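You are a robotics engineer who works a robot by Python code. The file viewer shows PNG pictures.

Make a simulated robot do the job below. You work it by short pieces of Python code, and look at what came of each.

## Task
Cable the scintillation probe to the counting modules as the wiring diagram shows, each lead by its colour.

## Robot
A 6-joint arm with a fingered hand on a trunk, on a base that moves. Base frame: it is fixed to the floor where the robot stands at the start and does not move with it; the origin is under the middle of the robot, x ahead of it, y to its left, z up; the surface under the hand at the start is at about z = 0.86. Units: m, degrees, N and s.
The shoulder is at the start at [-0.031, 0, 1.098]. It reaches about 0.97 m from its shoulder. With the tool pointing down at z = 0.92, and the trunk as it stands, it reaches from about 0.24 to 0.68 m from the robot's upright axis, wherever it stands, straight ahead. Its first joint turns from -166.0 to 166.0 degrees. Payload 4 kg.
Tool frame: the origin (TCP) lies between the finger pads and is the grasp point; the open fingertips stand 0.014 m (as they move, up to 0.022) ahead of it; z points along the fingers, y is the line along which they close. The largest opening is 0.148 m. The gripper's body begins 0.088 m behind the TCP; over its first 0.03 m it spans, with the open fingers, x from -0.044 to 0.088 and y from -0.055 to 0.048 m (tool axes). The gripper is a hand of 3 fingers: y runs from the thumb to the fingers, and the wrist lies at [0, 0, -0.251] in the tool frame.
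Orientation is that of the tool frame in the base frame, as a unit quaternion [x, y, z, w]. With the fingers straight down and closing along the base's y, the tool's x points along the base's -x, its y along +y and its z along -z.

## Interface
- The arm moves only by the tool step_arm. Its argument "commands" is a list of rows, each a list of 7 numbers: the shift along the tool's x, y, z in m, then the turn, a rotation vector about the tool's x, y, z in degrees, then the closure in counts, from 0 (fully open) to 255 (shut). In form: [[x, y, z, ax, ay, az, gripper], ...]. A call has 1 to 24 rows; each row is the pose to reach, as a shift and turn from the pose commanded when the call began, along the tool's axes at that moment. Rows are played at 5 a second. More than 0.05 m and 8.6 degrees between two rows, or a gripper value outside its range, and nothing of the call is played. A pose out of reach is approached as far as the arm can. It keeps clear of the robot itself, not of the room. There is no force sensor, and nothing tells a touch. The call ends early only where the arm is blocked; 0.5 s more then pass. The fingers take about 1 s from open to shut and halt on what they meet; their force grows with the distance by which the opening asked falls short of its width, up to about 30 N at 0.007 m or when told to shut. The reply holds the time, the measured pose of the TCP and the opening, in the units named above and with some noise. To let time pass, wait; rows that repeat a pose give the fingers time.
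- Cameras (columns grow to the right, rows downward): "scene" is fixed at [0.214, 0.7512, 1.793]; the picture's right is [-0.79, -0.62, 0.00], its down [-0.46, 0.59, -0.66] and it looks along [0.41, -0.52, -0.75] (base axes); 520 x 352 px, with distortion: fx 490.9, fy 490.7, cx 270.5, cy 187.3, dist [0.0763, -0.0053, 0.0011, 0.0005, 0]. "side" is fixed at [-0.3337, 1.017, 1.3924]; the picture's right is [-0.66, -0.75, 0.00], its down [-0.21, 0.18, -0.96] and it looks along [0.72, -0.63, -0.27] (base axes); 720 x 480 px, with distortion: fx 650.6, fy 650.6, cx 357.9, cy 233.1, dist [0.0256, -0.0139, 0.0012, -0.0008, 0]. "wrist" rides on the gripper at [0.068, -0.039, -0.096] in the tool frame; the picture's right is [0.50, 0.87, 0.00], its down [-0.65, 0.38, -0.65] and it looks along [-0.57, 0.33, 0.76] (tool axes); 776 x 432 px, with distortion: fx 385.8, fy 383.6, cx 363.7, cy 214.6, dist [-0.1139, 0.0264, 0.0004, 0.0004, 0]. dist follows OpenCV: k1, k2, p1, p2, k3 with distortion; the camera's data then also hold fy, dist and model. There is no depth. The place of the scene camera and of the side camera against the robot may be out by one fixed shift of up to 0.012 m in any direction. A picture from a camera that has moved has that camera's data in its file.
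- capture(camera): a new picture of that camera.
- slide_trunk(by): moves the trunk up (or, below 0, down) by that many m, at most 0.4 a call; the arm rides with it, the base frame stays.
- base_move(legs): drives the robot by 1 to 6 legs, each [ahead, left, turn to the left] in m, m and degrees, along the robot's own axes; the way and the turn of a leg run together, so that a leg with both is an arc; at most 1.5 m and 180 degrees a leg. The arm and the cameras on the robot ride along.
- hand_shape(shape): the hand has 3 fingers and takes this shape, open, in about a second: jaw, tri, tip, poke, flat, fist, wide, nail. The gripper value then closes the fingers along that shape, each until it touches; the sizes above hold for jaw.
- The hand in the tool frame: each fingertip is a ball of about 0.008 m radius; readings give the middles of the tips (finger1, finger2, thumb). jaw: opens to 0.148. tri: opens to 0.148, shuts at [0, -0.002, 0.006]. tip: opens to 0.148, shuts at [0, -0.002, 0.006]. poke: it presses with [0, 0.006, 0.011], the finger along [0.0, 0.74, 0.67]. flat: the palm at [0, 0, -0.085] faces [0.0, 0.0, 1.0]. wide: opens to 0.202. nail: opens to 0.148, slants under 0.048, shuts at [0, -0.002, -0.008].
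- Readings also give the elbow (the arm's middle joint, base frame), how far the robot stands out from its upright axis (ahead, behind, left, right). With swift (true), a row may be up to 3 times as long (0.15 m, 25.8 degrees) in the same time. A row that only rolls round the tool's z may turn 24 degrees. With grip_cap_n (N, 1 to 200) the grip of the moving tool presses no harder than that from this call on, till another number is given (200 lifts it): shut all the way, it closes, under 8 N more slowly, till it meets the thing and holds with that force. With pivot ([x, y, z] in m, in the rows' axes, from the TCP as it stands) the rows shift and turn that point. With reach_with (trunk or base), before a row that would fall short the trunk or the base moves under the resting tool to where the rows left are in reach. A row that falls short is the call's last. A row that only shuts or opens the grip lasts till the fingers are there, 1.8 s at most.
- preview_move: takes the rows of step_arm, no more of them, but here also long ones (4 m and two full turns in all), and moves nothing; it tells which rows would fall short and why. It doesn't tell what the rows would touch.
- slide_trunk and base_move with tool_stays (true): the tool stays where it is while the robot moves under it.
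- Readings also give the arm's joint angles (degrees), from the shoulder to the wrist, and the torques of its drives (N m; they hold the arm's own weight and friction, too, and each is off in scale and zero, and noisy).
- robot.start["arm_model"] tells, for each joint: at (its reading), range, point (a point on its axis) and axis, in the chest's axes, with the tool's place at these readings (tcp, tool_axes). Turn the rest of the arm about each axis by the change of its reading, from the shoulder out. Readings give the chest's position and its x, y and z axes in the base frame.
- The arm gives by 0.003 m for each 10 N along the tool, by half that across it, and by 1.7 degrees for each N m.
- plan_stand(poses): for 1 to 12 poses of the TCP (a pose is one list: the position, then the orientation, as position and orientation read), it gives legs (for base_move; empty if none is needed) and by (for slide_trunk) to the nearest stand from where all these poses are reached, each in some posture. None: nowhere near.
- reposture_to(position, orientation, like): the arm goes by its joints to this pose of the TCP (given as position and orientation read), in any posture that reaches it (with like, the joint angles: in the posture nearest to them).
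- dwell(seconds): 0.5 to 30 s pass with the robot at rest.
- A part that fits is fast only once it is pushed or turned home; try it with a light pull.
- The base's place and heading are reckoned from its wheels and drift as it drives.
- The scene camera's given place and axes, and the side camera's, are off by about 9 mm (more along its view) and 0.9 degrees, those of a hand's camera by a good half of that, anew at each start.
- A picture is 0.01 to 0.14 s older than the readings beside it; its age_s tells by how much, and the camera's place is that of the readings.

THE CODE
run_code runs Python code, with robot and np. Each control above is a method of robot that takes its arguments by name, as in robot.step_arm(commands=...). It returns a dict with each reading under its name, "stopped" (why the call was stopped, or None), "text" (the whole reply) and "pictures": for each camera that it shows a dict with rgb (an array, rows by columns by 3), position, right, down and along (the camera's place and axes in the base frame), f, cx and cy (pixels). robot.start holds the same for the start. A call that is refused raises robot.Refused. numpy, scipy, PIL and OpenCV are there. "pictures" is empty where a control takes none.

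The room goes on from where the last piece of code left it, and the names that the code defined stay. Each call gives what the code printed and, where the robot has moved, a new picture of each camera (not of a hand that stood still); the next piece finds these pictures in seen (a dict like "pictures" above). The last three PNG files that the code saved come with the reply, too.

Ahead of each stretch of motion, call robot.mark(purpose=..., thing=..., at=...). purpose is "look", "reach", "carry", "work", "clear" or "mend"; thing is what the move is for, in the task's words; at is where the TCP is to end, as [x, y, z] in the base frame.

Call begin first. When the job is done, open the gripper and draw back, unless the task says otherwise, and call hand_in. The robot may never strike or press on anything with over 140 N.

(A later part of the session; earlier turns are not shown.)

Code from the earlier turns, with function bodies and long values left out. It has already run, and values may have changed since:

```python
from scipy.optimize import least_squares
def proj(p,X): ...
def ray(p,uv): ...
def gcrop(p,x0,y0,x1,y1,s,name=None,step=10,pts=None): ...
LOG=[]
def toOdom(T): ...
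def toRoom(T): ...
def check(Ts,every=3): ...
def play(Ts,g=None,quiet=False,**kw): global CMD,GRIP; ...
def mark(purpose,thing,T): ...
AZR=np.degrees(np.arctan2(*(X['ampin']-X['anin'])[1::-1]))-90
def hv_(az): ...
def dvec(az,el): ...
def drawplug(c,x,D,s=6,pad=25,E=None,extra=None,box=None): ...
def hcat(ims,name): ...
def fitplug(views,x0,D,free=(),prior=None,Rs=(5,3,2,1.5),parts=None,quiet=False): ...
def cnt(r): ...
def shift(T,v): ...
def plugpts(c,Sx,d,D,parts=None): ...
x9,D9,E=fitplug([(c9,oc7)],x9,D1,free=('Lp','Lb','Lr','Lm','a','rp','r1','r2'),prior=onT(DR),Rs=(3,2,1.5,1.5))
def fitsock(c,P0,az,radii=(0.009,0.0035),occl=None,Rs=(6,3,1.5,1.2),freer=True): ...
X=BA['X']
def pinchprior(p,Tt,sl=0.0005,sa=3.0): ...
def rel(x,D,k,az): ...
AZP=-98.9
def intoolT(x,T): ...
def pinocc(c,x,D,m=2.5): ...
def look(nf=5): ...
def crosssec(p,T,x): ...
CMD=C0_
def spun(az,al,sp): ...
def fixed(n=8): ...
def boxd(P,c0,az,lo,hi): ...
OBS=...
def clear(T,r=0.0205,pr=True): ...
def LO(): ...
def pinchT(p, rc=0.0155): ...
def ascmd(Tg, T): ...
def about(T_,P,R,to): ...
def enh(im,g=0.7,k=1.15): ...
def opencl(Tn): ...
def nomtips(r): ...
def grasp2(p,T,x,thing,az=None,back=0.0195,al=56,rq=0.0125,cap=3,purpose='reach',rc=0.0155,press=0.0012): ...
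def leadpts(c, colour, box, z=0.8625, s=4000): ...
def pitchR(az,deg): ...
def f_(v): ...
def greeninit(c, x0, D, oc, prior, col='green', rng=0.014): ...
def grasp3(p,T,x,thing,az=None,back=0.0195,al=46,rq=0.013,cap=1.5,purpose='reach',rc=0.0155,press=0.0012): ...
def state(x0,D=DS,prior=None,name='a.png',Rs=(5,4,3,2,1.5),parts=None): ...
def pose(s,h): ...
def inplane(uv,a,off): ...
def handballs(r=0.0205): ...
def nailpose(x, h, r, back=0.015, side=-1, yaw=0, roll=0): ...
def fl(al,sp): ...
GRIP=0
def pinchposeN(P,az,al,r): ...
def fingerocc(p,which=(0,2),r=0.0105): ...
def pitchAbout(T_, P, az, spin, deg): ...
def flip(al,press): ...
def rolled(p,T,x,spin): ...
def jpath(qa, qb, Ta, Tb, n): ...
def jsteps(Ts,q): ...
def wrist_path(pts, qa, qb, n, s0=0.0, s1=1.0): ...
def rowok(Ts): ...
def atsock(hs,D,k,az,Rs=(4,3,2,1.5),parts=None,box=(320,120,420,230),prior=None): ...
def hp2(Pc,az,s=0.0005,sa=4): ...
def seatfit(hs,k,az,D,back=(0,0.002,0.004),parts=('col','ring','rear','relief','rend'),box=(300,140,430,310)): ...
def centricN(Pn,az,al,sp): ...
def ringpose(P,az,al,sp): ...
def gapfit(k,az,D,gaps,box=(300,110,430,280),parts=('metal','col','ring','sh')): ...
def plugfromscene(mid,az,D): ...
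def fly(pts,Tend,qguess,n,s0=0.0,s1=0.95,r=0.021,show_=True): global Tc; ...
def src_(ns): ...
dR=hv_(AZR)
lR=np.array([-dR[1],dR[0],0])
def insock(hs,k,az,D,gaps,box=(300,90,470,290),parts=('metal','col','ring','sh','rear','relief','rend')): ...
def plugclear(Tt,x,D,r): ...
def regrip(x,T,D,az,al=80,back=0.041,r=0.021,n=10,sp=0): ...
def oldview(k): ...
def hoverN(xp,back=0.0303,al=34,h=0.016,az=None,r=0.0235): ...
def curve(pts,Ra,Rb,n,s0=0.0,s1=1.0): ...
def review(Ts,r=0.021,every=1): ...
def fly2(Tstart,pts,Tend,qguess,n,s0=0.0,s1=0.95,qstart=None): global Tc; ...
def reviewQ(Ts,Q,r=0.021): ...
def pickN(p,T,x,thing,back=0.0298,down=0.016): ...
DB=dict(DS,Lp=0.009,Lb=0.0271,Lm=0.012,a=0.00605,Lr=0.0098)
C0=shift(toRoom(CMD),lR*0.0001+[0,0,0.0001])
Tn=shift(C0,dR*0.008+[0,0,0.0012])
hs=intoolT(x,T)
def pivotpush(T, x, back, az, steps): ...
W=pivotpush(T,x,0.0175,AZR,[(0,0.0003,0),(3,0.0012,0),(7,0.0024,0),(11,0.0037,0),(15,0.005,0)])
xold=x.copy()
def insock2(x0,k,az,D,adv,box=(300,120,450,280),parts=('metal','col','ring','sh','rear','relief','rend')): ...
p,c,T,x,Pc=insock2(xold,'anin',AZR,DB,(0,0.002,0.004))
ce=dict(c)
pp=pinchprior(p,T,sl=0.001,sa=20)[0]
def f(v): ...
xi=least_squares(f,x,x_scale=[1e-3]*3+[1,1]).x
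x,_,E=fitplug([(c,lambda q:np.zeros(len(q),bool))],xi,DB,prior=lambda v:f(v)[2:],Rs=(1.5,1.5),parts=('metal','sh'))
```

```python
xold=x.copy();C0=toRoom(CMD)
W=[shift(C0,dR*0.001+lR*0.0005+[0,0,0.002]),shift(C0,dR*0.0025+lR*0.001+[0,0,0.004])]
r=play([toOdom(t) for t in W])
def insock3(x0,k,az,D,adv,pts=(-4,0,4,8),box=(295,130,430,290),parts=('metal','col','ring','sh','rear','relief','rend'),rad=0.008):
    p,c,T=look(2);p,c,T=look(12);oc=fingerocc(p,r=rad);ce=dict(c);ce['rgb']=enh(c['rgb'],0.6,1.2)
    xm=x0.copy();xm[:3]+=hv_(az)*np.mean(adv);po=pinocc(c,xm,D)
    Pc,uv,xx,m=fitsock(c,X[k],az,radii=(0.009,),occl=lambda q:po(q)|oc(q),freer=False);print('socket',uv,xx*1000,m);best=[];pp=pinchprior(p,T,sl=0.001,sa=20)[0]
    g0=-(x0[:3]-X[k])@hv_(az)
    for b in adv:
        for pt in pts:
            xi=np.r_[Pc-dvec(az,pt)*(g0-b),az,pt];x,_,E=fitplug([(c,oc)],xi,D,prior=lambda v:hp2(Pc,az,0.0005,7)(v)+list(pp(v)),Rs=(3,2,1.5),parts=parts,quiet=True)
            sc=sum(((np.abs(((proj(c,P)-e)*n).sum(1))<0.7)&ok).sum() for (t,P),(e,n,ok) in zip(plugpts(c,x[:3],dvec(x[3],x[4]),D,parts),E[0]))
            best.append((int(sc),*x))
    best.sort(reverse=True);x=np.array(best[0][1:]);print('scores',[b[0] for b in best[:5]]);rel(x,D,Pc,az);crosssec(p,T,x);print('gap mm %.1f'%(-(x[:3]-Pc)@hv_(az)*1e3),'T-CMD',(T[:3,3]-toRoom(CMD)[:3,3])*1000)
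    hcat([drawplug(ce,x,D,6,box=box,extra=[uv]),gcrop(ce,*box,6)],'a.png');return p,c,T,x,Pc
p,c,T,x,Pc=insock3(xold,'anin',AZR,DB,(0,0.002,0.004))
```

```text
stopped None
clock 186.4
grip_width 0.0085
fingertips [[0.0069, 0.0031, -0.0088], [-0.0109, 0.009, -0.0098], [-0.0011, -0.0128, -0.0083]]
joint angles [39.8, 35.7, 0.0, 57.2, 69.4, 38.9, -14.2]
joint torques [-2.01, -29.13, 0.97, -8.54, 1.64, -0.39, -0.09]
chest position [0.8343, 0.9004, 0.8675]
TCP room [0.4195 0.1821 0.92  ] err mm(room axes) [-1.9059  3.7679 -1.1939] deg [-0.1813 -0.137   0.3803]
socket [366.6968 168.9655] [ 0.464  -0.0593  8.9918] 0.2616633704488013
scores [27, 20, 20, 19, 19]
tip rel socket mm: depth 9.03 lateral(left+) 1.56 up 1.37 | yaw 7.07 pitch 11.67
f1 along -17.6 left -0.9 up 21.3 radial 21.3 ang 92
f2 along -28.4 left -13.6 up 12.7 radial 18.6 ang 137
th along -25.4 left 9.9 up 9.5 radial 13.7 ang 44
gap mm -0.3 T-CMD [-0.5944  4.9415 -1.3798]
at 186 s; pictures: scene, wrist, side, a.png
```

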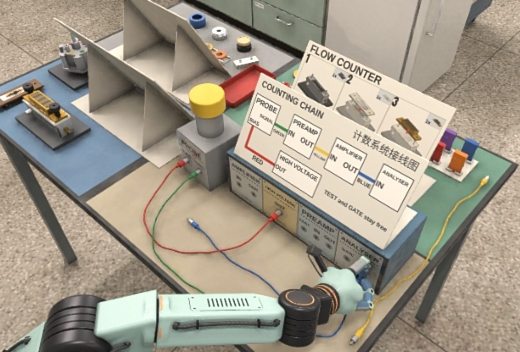

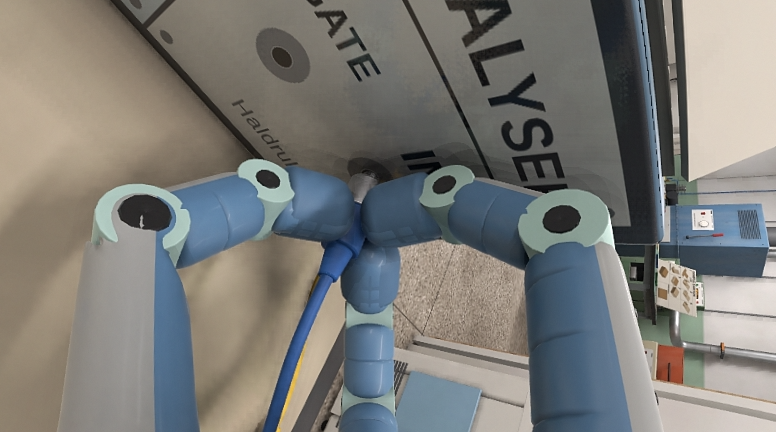

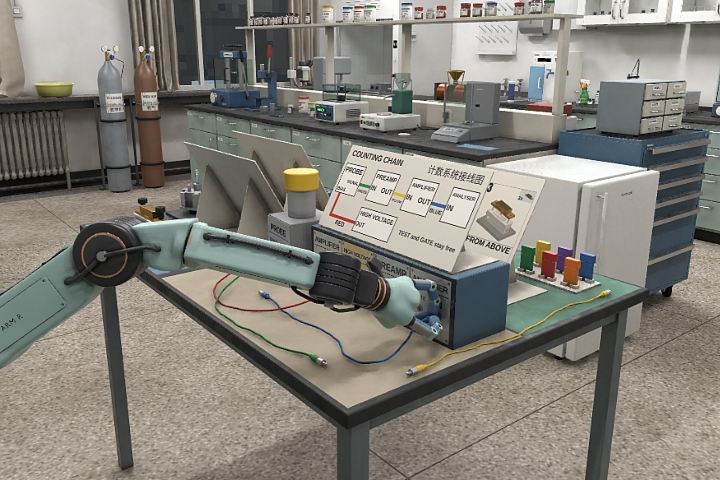

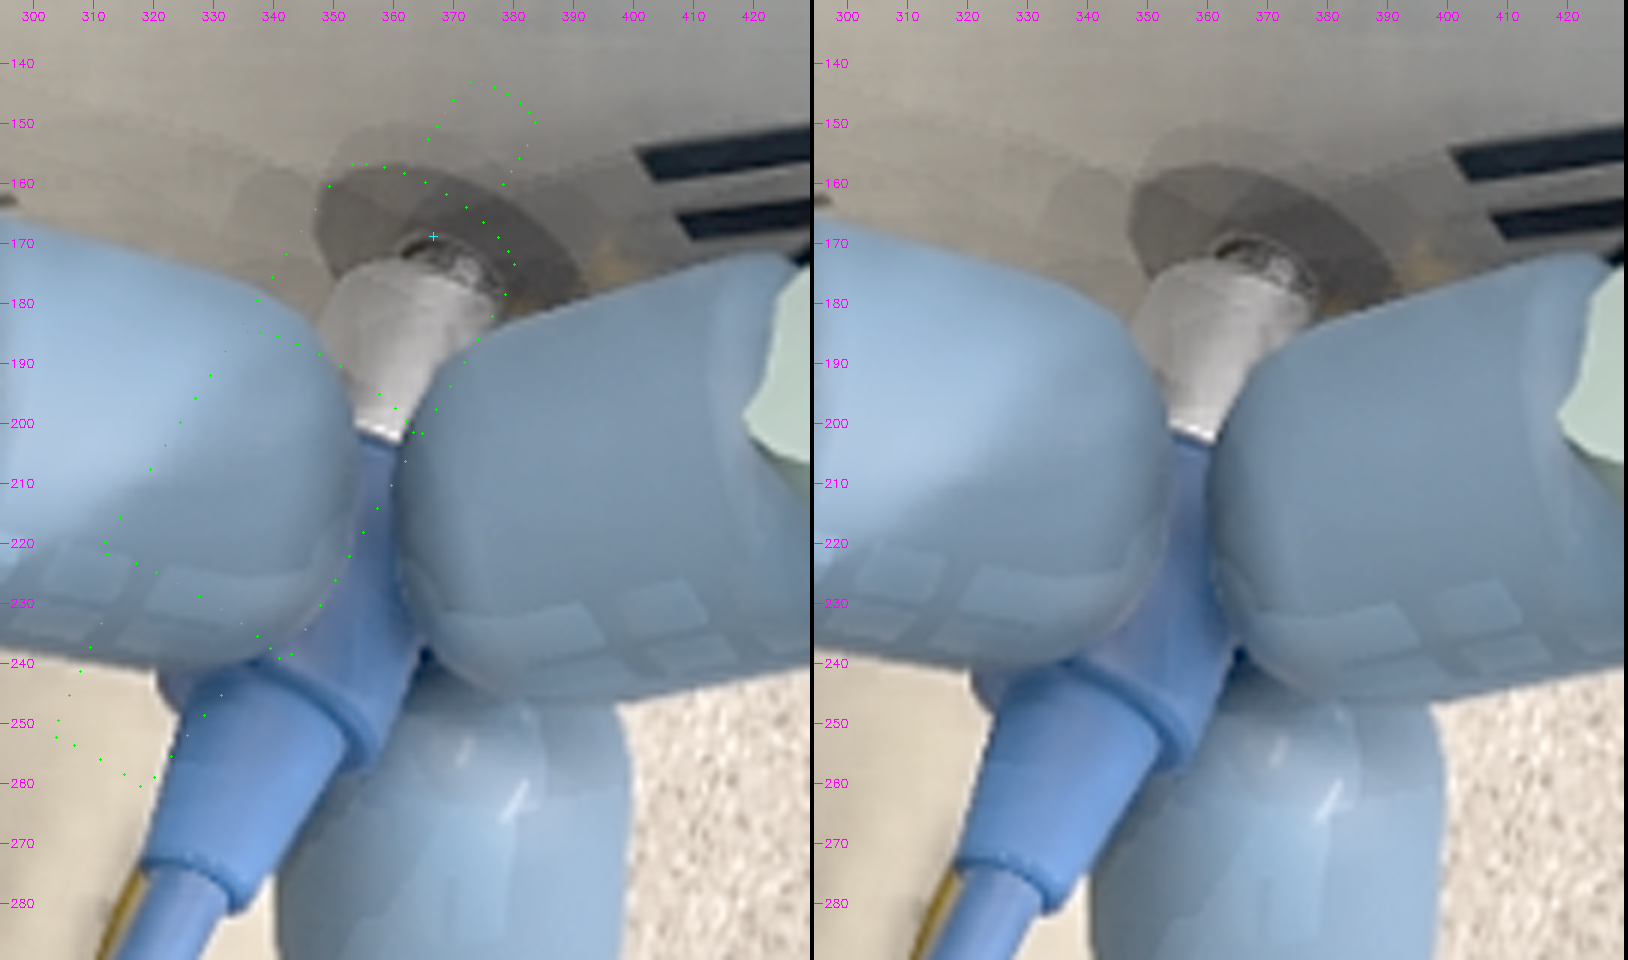

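```python
def onpanel(c,uv,k,az):
    d=ray(c,uv);n=hv_(az);return c['position']+d*((X[k]-c['position'])@n)/(d@n)
def manual(p,c,T,k,az,D,uvs,uvsh,uvt,box=(295,140,420,290),pin=True):
    ce=dict(c);ce['rgb']=enh(c['rgb'],0.6,1.2);oc=fingerocc(p,r=0.008);P0_=onpanel(c,uvs,k,az);pp=pinchprior(p,T,sl=0.001,sa=20)[0] if pin else (lambda v:[])
    def f(v,Pc):
        d=dvec(v[3],v[4]);q=proj(c,[v[:3],v[:3]-d*(D['Lb']+D['Lr'])]);return np.r_[(q[0]-uvsh)/2,q[1]-uvt,hp2(Pc,az,0.0005,10)(v),pp(v)]
    xi=least_squares(f,np.r_[P0_-hv_(az)*0.004,az,0],x_scale=[1e-3]*3+[1,1],args=(P0_,)).x;po=pinocc(c,xi,D)
    Pc,uv,xx,m=fitsock(c,P0_,az,radii=(0.009,),occl=lambda q:po(q)|oc(q),freer=False);print('socket',uv,xx*1000,m)
    x,_,E=fitplug([(c,oc)],xi,D,prior=lambda v:f(v,Pc)[2:],Rs=(2,1.5,1.5),parts=('metal','sh','ring','rear','relief','rend'))
    rel(x,D,Pc,az);crosssec(p,T,x);print('gap mm %.1f'%(-(x[:3]-Pc)@hv_(az)*1e3))
    th=np.linspace(0,2*np.pi,24)[:,None];l=np.cross([0,0,1.],hv_(az))
    hcat([drawplug(ce,x,D,7,box=box,extra=proj(c,Pc+0.009*(np.cos(th)*l+np.sin(th)*[0,0,1.])))],'a.png');return x,Pc
x,Pc=manual(p,c,T,'anin',AZR,DB,np.array([370.3,175.]),np.array([362,183.]),np.array([327,277.]))
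```

```text
socket [369.6674 175.006 ] [ 0.0308 -0.2759  9.0037] 0.027221503139182788
fit [0.4207 0.1709 0.9137] [-89.53  -3.46] {} n 50 med 0.27 sd [0.21 0.24 0.26] [0.39 0.43]
tip rel socket mm: depth 4.33 lateral(left+) 0.42 up -0.11 | yaw 3.97 pitch -3.46
f1 along -17.3 left 1.3 up 16.0 radial 16.0 ang 85
f2 along -24.8 left -11.9 up 5.0 radial 12.9 ang 157
th along -22.4 left 11.8 up 2.5 radial 12.0 ang 12
gap mm 4.6
at 186 s; pictures: a.png
```

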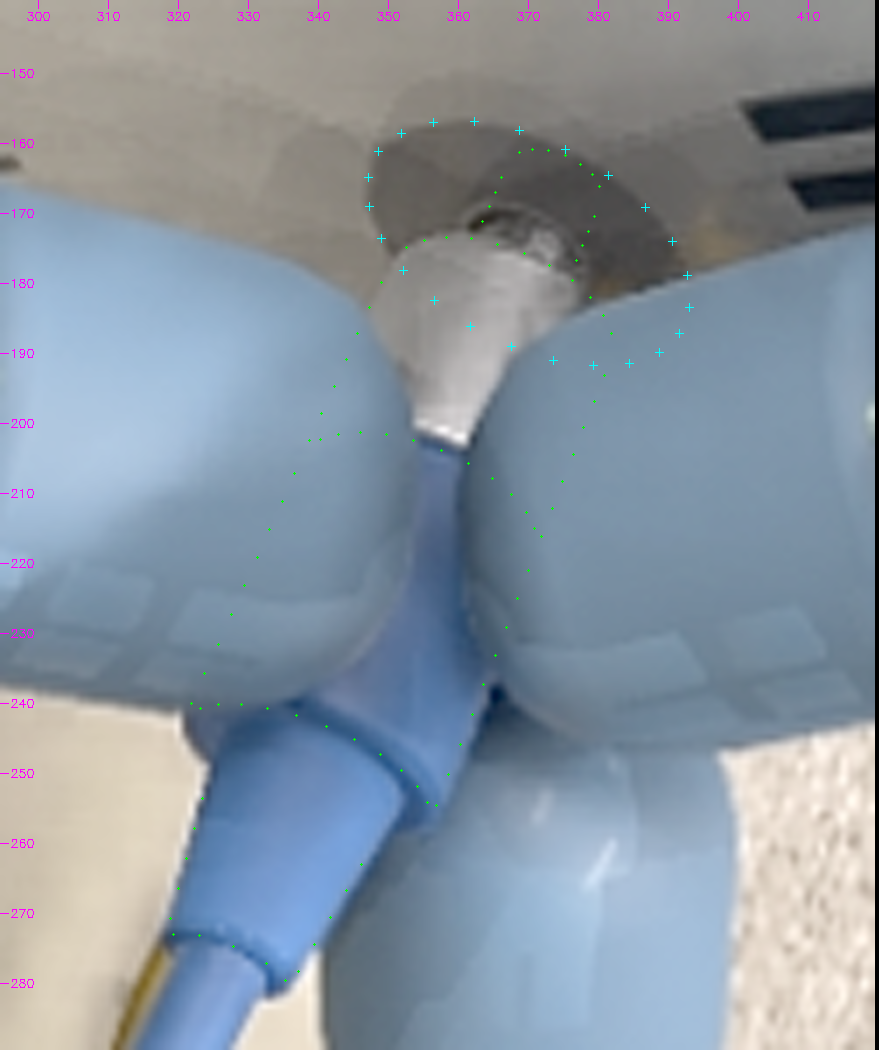

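```python
xold=x.copy();C0=toRoom(CMD)
W=[shift(C0,dR*s+lR*l+[0,0,z]) for s,l,z in ((0.002,0.0012,-0.0004),(0.0045,0.002,-0.0008),(0.007,0.0025,-0.001))]
mark('work','blue lead, plug into ANALYSER IN',W[-1])
r=play([toOdom(t) for t in W],grip_cap_n=28)
p,c,T=look(2);p,c,T=look(12);print('T-CMD',(T[:3,3]-toRoom(CMD)[:3,3])*1000)
gcrop(enh(c['rgb'],0.6,1.2),295,140,420,290,7,'a.png');
```

```text
stopped None
clock 187.3
grip_width 0.0085
fingertips [[0.0069, 0.0031, -0.0088], [-0.0109, 0.009, -0.0098], [-0.0011, -0.0128, -0.0083]]
joint angles [39.4, 36.4, 0.0, 55.9, 68.5, 38.5, -13.1]
joint torques [-4.84, -28.41, 1.02, -8.76, 1.83, 0.09, -0.1]
chest position [0.8341, 0.9006, 0.8675]
TCP room [0.4199 0.1754 0.9198] err mm(room axes) [-3.6269  4.2166 -0.3939] deg [-0.3182 -0.1642  0.3023]
T-CMD [-1.1847  6.5348 -1.507 ]
at 187 s; pictures: scene, wrist, side, a.png
```

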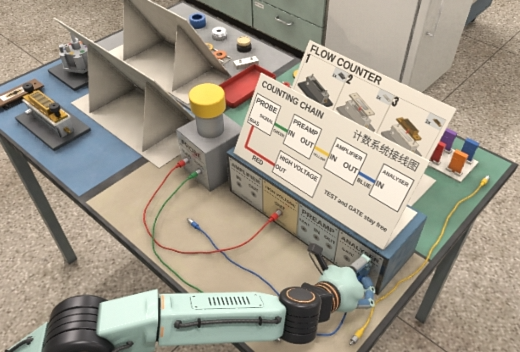

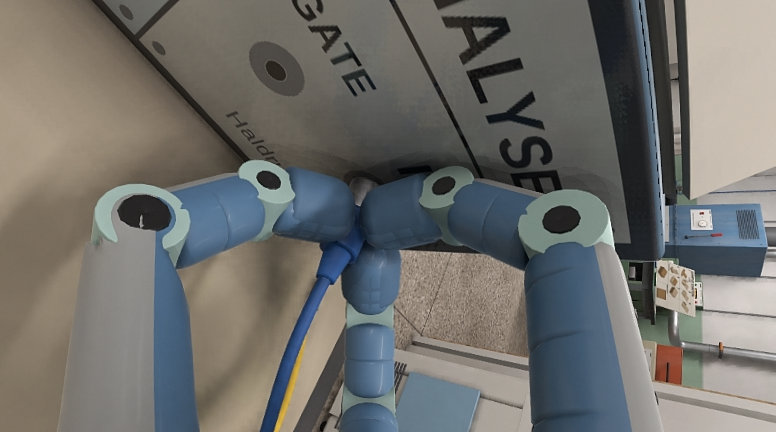

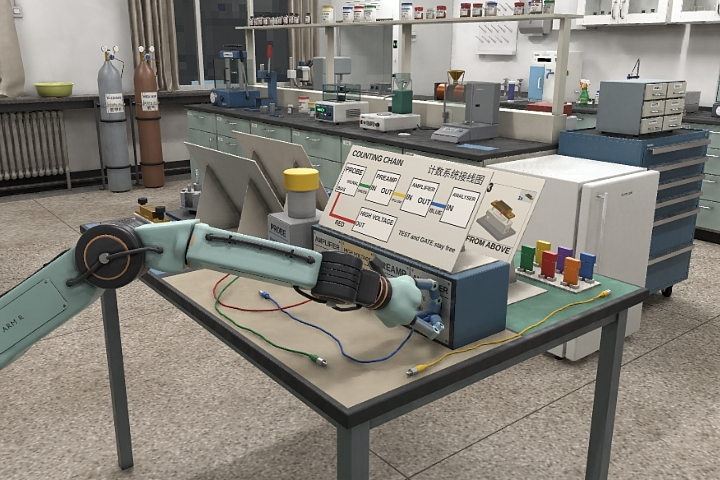

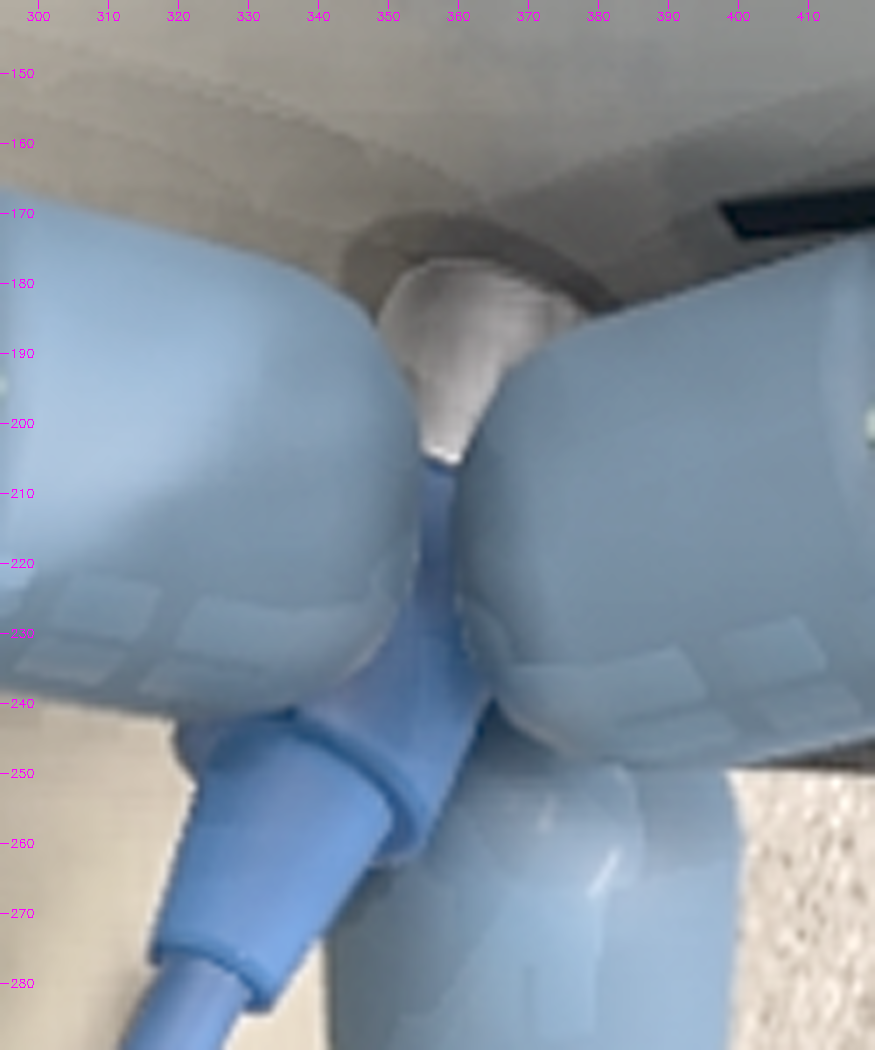

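```python
x,Pc=manual(p,c,T,'anin',AZR,DB,np.array([366,188.]),np.array([364,188.]),np.array([325,279.]))
pA,cA,TA=p,c,T
```

```text
socket [366.3115 187.7916] [0.0899 0.2045 8.9995] 0.02628131868224292
fit [0.4218 0.1669 0.9131] [-92.34  -4.3 ] {} n 51 med 0.26 sd [0.21 0.24 0.25] [0.36 0.4 ]
tip rel socket mm: depth 8.29 lateral(left+) 0.50 up -0.40 | yaw 1.17 pitch -4.30
f1 along -16.1 left 0.9 up 15.3 radial 15.3 ang 87
f2 along -22.7 left -12.7 up 4.2 radial 13.4 ang 162
th along -21.4 left 11.1 up 1.7 radial 11.2 ang 9
gap mm 0.7
at 187 s; pictures: a.png
```

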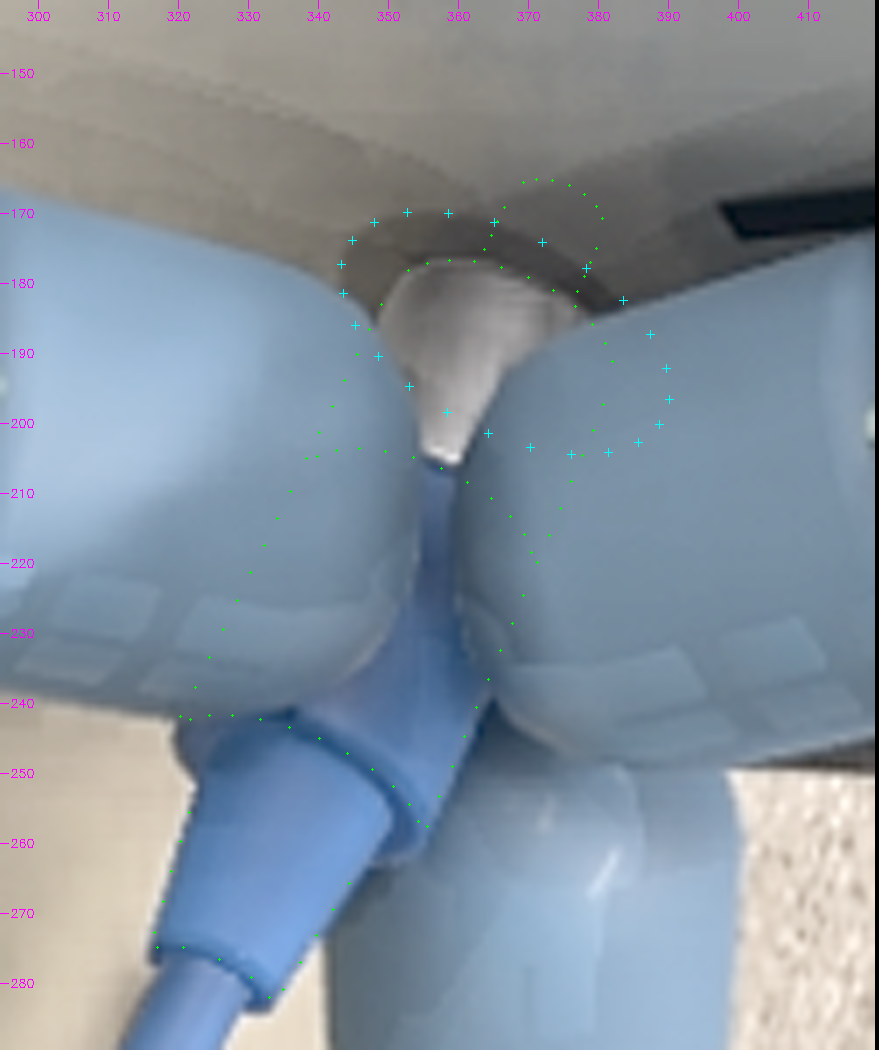

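```python
C0=toRoom(CMD)
r=play([toOdom(shift(C0,dR*0.0025+lR*0.0007+[0,0,-0.0018]))])
p,c,T=look(2);p,c,T=look(12);print('T-CMD',(T[:3,3]-toRoom(CMD)[:3,3])*1000)
hcat([gcrop(enh(cA['rgb'],0.6,1.2),305,155,400,290,8),gcrop(enh(c['rgb'],0.6,1.2),305,155,400,290,8)],'b.png')
```

```text
stopped None
clock 188.0
grip_width 0.0088
fingertips [[0.0058, 0.0032, -0.011], [-0.0111, 0.0088, -0.0087], [-0.0011, -0.0128, -0.0083]]
joint angles [39.3, 36.9, 0.0, 55.1, 68.4, 38.7, -13.1]
joint torques [-5.03, -26.82, 1.04, -7.99, 1.43, 0.25, -0.08]
chest position [0.8351, 0.9017, 0.8667]
TCP room [0.4208 0.1738 0.9201] err mm(room axes) [-3.2859  5.0984  1.7061] deg [-0.2127  0.2107  0.1338]
T-CMD [0.1564 2.5496 0.4688]
at 188 s; pictures: scene, wrist, side, b.png
```

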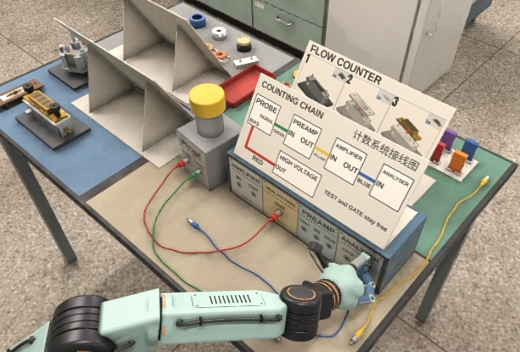

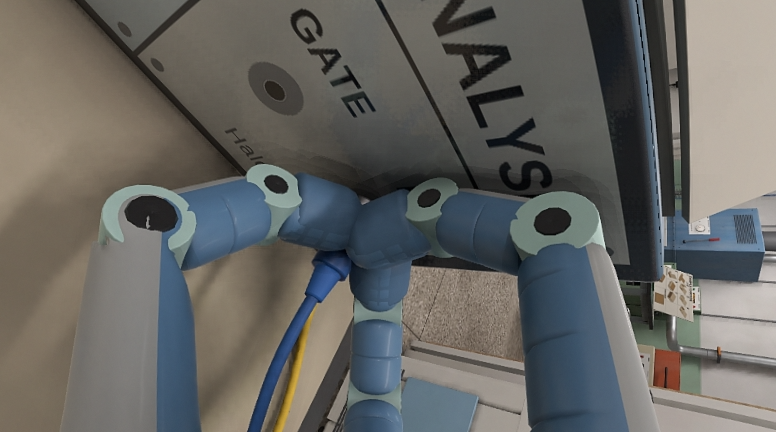

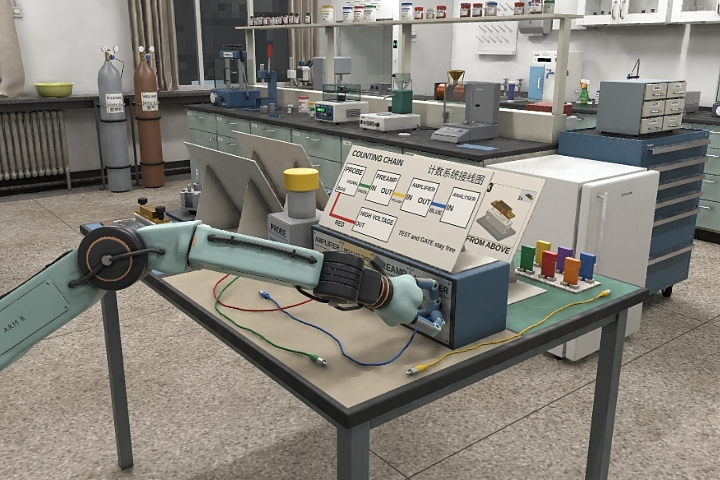

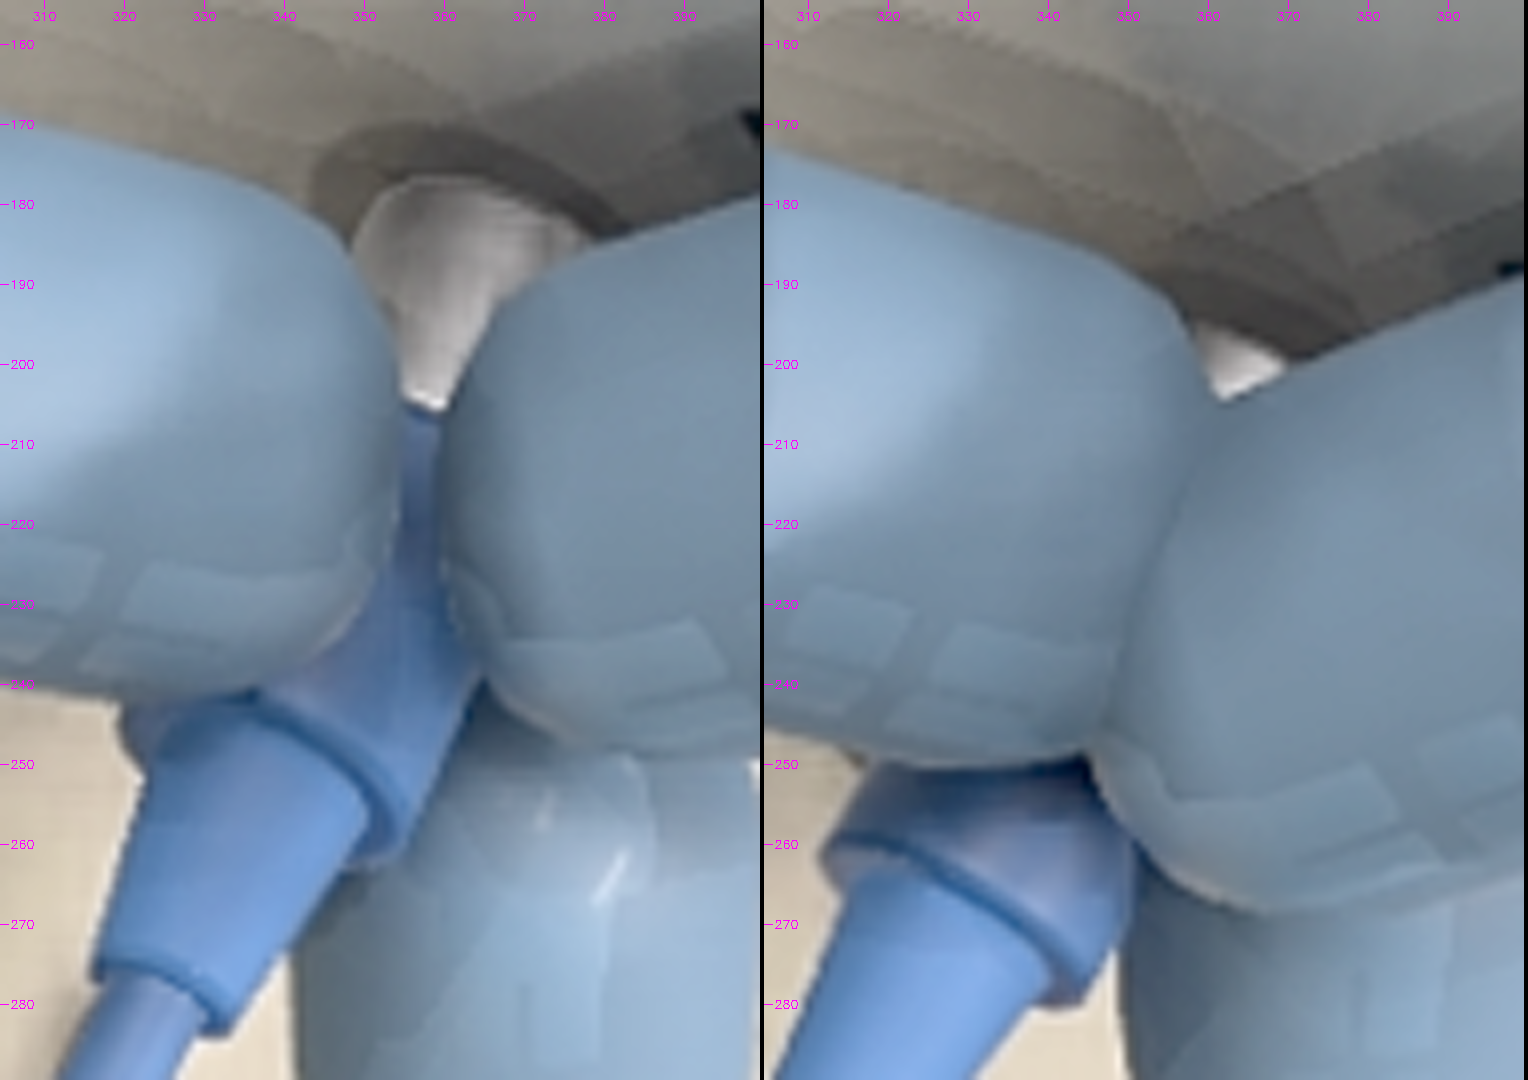

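```python
OBS['bluenear']=((0.4231,0.1661),-3.5,(-0.0065,0,0.907),(0.0065,0.045,0.921))
C0=toRoom(CMD)
W=[shift(C0,-dR*s+lR*l+[0,0,z]) for s,l,z in ((0.0,0,0),(0.006,-0.001,0.0005),(0.014,-0.002,0.002),(0.022,-0.002,0.006))]
mark('clear','blue lead',W[-1])
r=play([toOdom(t) for t in W],[cnt(0.0138),cnt(0.0165),cnt(0.020),cnt(0.0235)],grip_cap_n=5)
p,c,T,x,Pc=gapfit('anin',AZR,DB,(0.0,0.001,0.002),box=(300,100,430,270),parts=('metal','col','ring','sh','rear','relief','rend'))
```

```text
stopped None
clock 189.9
grip_width 0.0374
fingertips [[0.0287, 0.0164, -0.0057], [-0.0201, 0.0126, -0.0087], [0.0002, -0.0235, -0.0082]]
joint angles [40.3, 34.0, 0.0, 60.0, 71.2, 39.2, -16.7]
joint torques [1.37, -25.77, 1.03, -6.87, 0.62, -0.09, -0.02]
chest position [0.8345, 0.9, 0.8668]
TCP room [0.4248 0.189  0.9233] err mm(room axes) [ 1.3833 -1.7547 -1.0939] deg [-0.0786  0.1298  0.105 ]
socket [375.7105 166.3065] [-2.1663 -0.3771  9.0019] 0.017985314581652947
score 78
tip rel socket mm: depth 7.87 lateral(left+) 0.12 up 0.25 | yaw -1.26 pitch 1.23
f1 along -11.9 left 1.2 up 41.6 radial 41.6 ang 88
f2 along -36.5 left -19.9 up 4.7 radial 20.4 ang 167
th along -36.7 left 21.5 up 4.4 radial 22.0 ang 11
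gap mm 1.1 T-CMD [ 1.1159  0.2416 -1.188 ]
at 190 s; pictures: scene, wrist, side, a.png
```

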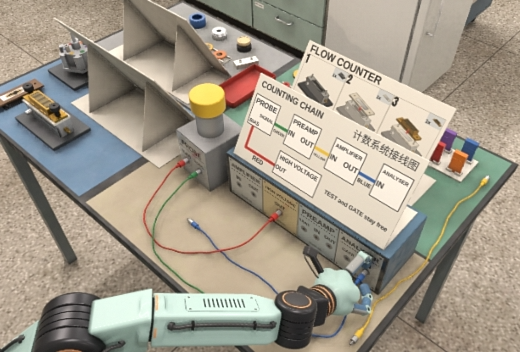

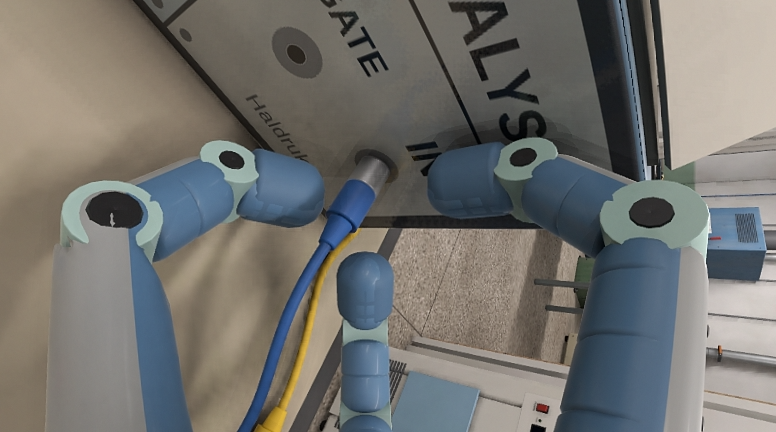

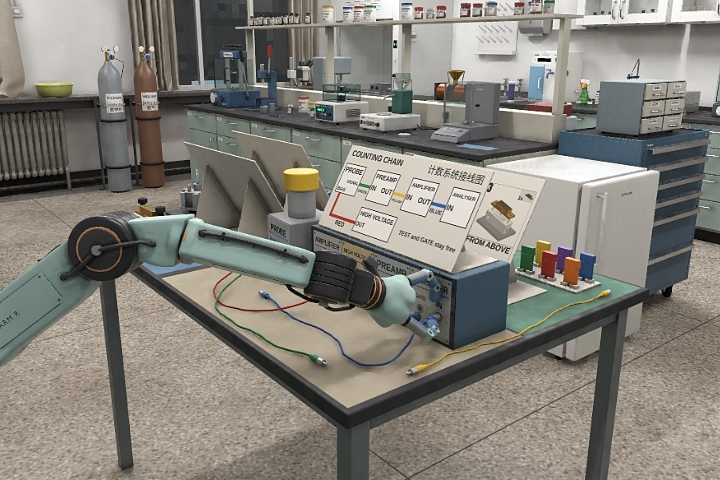

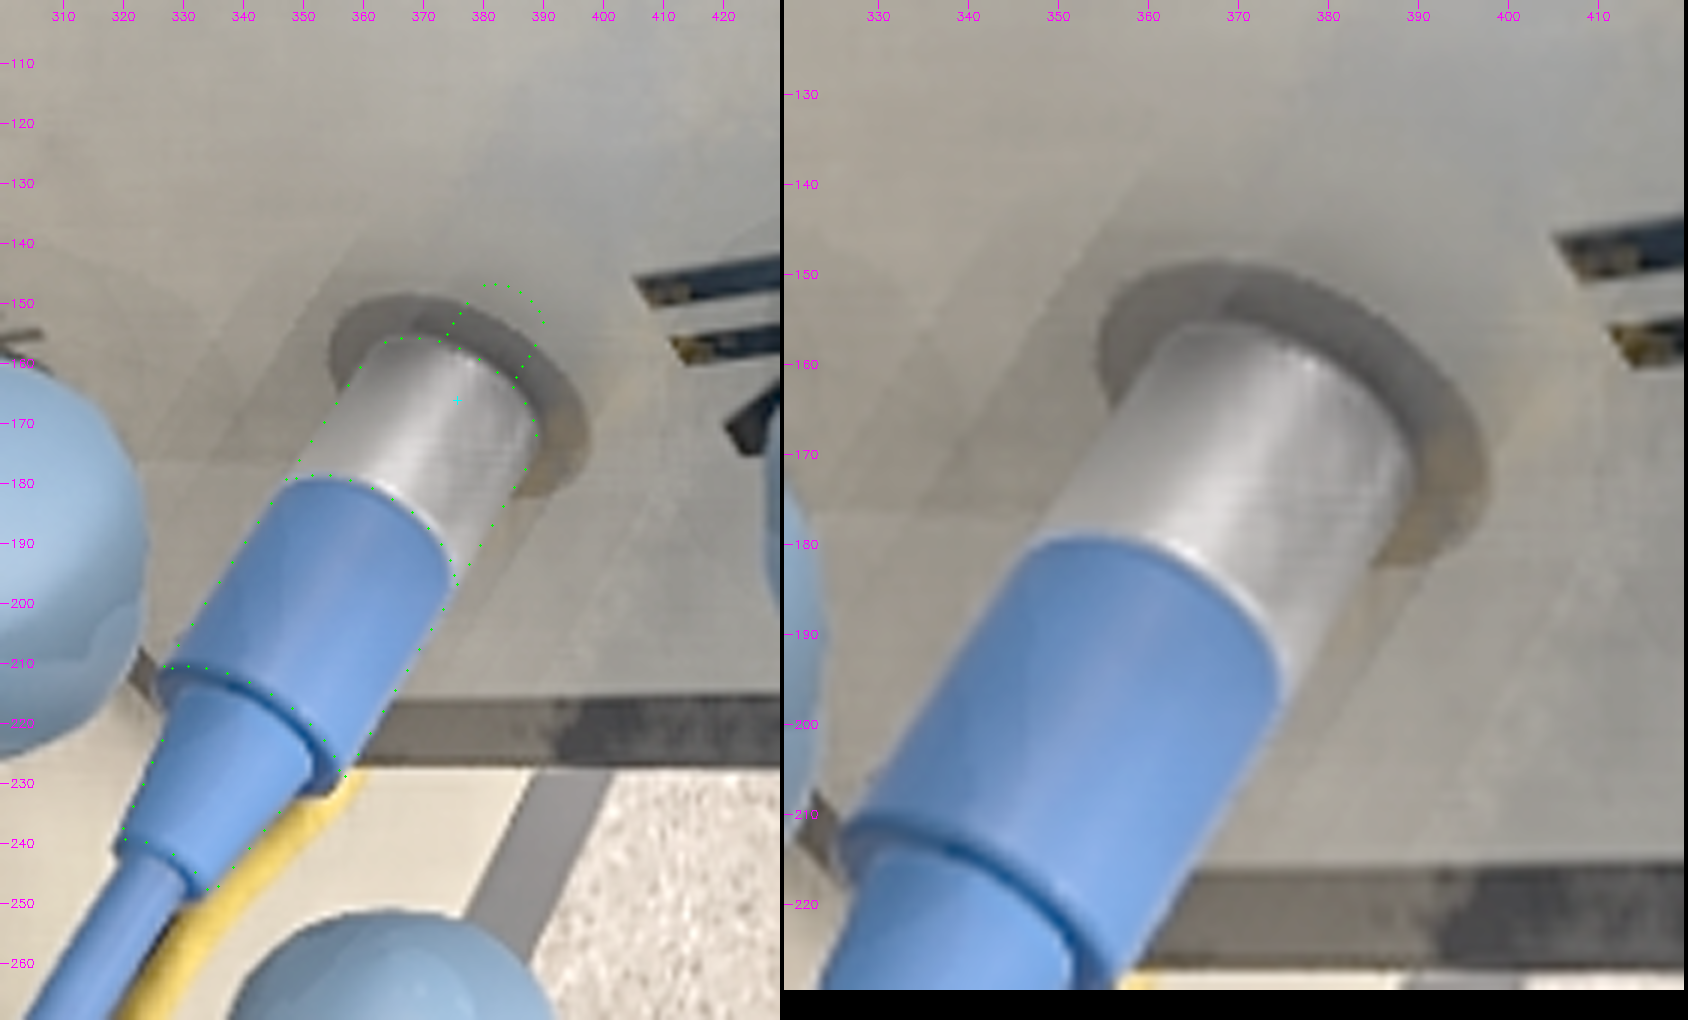

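```python
def seatgap(p,c,k,az,D,name=None,rad=0.0095,uvs=None,free=()):
    oc=fingerocc(p,r=rad);P0_=X[k] if uvs is None else onpanel(c,uvs,k,az);po=pinocc(c,np.r_[P0_-hv_(az)*0.0005,az,0],D)
    Pc,uv,xx,m=fitsock(c,P0_,az,radii=(0.009,),occl=lambda q:po(q)|oc(q),freer=False)
    Pc,uv,xx,m=fitsock(c,Pc,az,radii=(0.009,),occl=lambda q:pinocc(c,np.r_[Pc-hv_(az)*0.0005,az,0],D)(q)|oc(q),freer=False)
    out=[]
    for parts in (('metal','sh'),('metal','col','ring'),('metal','col','ring','sh','rear')):
        x,DD,E=fitplug([(c,oc)],np.r_[Pc-hv_(az)*0.0005,az,0],D,free=free,prior=hp2(Pc,az,0.0001,1.5),Rs=(3,2,1.5),parts=parts,quiet=True)
        out.append(-(x[:3]-Pc)@hv_(az)*1e3)
    v=c['position']-Pc;print(k,'gaps',np.round(out,2),'view %.0f'%np.degrees(np.arccos(-v@hv_(az)/np.linalg.norm(v))),np.round(x[3:]-[az,0],1),'ring res',round(m,2))
    ce=dict(c);ce['rgb']=enh(c['rgb'],0.6,1.2);th=np.linspace(0,2*np.pi,24)[:,None];l=np.cross([0,0,1.],hv_(az))
    return drawplug(ce,np.r_[Pc,az,0],D,10,box=(int(uv[0])-40,int(uv[1])-30,int(uv[0])+35,int(uv[1])+60),extra=proj(c,Pc+0.009*(np.cos(th)*l+np.sin(th)*[0,0,1.])))
i1=seatgap(p,c,'anin',AZR,DB)
for k in ('w103','w105','w107'):
    p_,c_,T_=oldview(k);i2=seatgap(p_,c_,'sig',AZP,DB)
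p_,c_,T_=oldview('w125');i3=seatgap(p_,c_,'hv',AZR,D9)
hcat([i1,i2],'a.png')
```

```text
anin gaps [0.88 1.34 0.97] view 53 [-1.2  1.6] ring res 0.01
sig gaps [2.83 1.11 3.26] view 35 [-2.7 -4.3] ring res 0.05
sig gaps [0.24 0.19 0.42] view 36 [-0.5 -1.1] ring res 0.0
sig gaps [0.33 0.4  0.5 ] view 33 [-0.  -0.2] ring res 0.01
hv gaps [-0.43  3.41 -0.55] view 37 [3.  0.1] ring res 0.26
at 190 s; pictures: a.png
```

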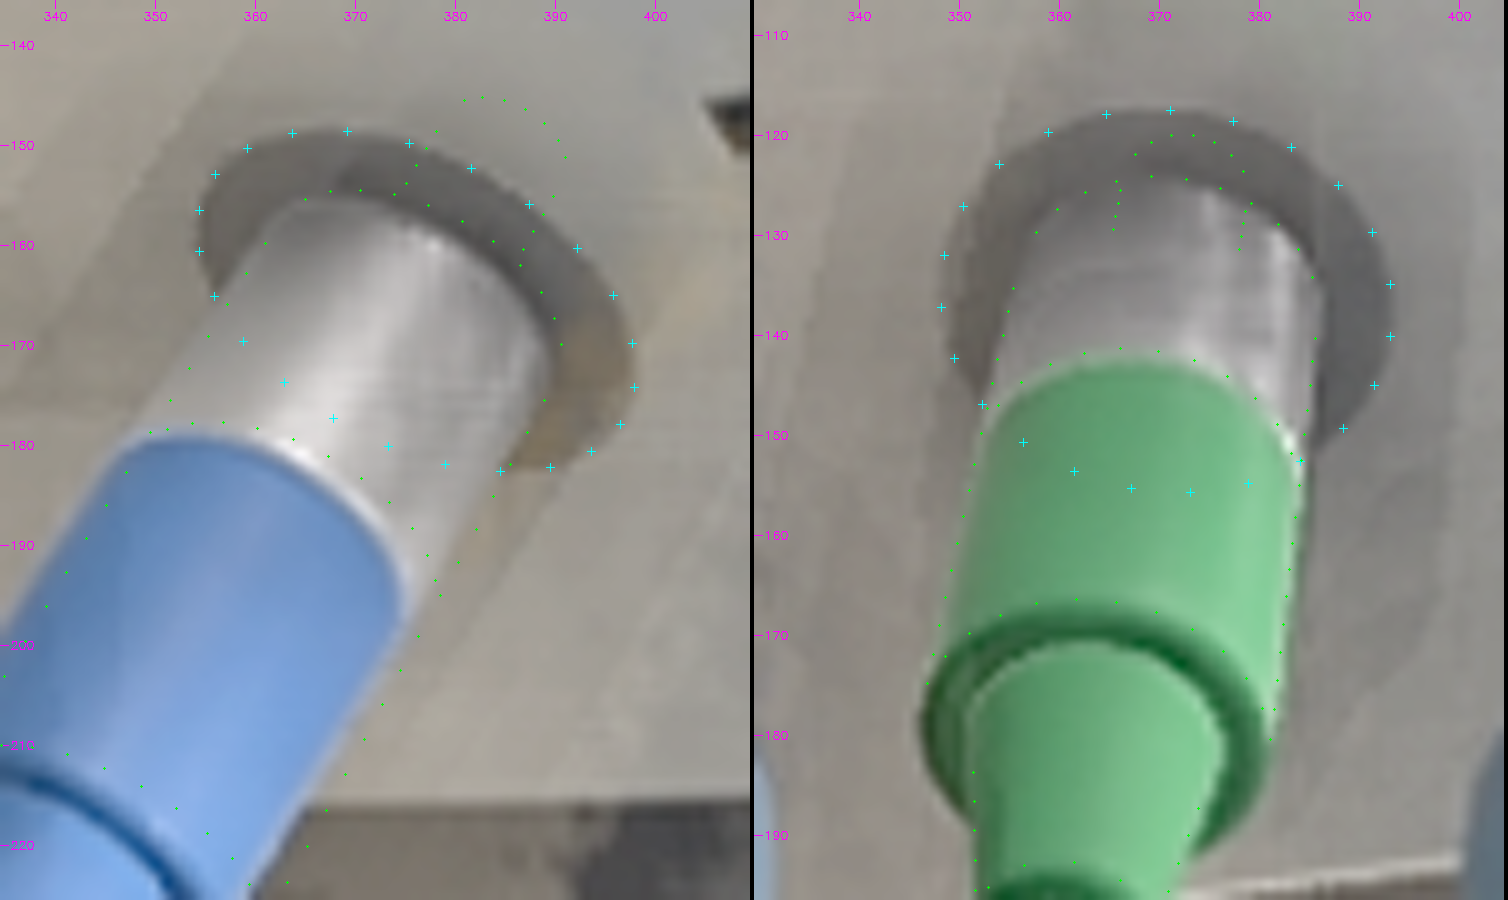

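```python
xs=np.r_[Pc-dR*0.001,AZR,0]
Ts=regrip(xs,T,DB,AZR,al=78,back=0.040,n=4)[1:];rowok(Ts);check(Ts,1)
```

```text
0.00 plug 6.7 {'rack': (13.6, 74.5), 'bluenear': (3.1, 79.4)}
0.19 plug 7.3 {'rack': (17.2, 79.9), 'bluenear': (2.8, 79.9)}
0.50 plug 8.8 {'rack': (23.1, 89.0), 'bluenear': (2.2, 80.8)}
0.81 plug 9.3 {'bluenear': (1.5, 81.2)}
1.00 plug 8.3 {'table': (21.7, 24.6), 'bluenear': (1.8, 81.3)}
max turn 5.3 max step 0.004 rows 4
0 [0.4233 0.1939 0.9221] [ 41.  33.  65.  80.  38. -26.] 0.0 
1 [0.423  0.1959 0.9184] [ 41.  32.  70.  95.  39. -40.] 0.0 
2 [0.4226 0.198  0.9147] [ 41.  33.  73. 107.  42. -53.] 0.0 
3 [0.4224 0.1993 0.9125] [ 41.  33.  75. 114.  44. -59.] 0.0
at 190 s; pictures: none, as the robot has not moved
```

```python
mark('reach','blue lead, rear of the plug',toRoom(Ts[-1]))
r=play(Ts,cnt(0.0195),grip_cap_n=10)
p,c,T,x,Pc=gapfit('anin',AZR,DB,(0.0,0.001,0.002),box=(300,100,430,270),parts=('metal','col','ring','sh','rear','relief','rend'))
pB,cB=p,c;i1=seatgap(p,c,'anin',AZR,DB)
```

```text
stopped None
clock 191.3
grip_width 0.0225
fingertips [[0.0162, 0.0085, -0.0082], [-0.0163, 0.01, -0.0082], [0.0002, -0.0202, -0.0089]]
joint angles [41.4, 33.7, 0.0, 75.0, 114.0, 44.0, -59.4]
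joint torques [1.64, -25.29, 1.02, -6.65, 0.64, 0.56, 0.01]
chest position [0.8345, 0.9001, 0.8668]
TCP room [0.4215 0.1983 0.9124] err mm(room axes) [-0.9489 -0.9371 -0.0735] deg [-0.2519  0.0305  0.2556]
socket [387.095 147.312] [-2.1754  0.3583  9.0016] 0.017919003631786754
score 67
tip rel socket mm: depth 7.99 lateral(left+) 0.32 up 0.10 | yaw -0.09 pitch 1.64
f1 along -36.0 left 0.0 up 17.6 radial 17.6 ang 90
f2 along -42.4 left -17.4 up -9.1 radial 19.7 ang -152
th along -43.2 left 17.0 up -9.7 radial 19.5 ang -30
gap mm 1.0 T-CMD [ 0.2679  0.1771 -1.4021]
anin gaps [0.79 1.22 0.82] view 38 [-0.8  2.4] ring res 0.03
at 191 s; pictures: scene, wrist, side, a.png
```

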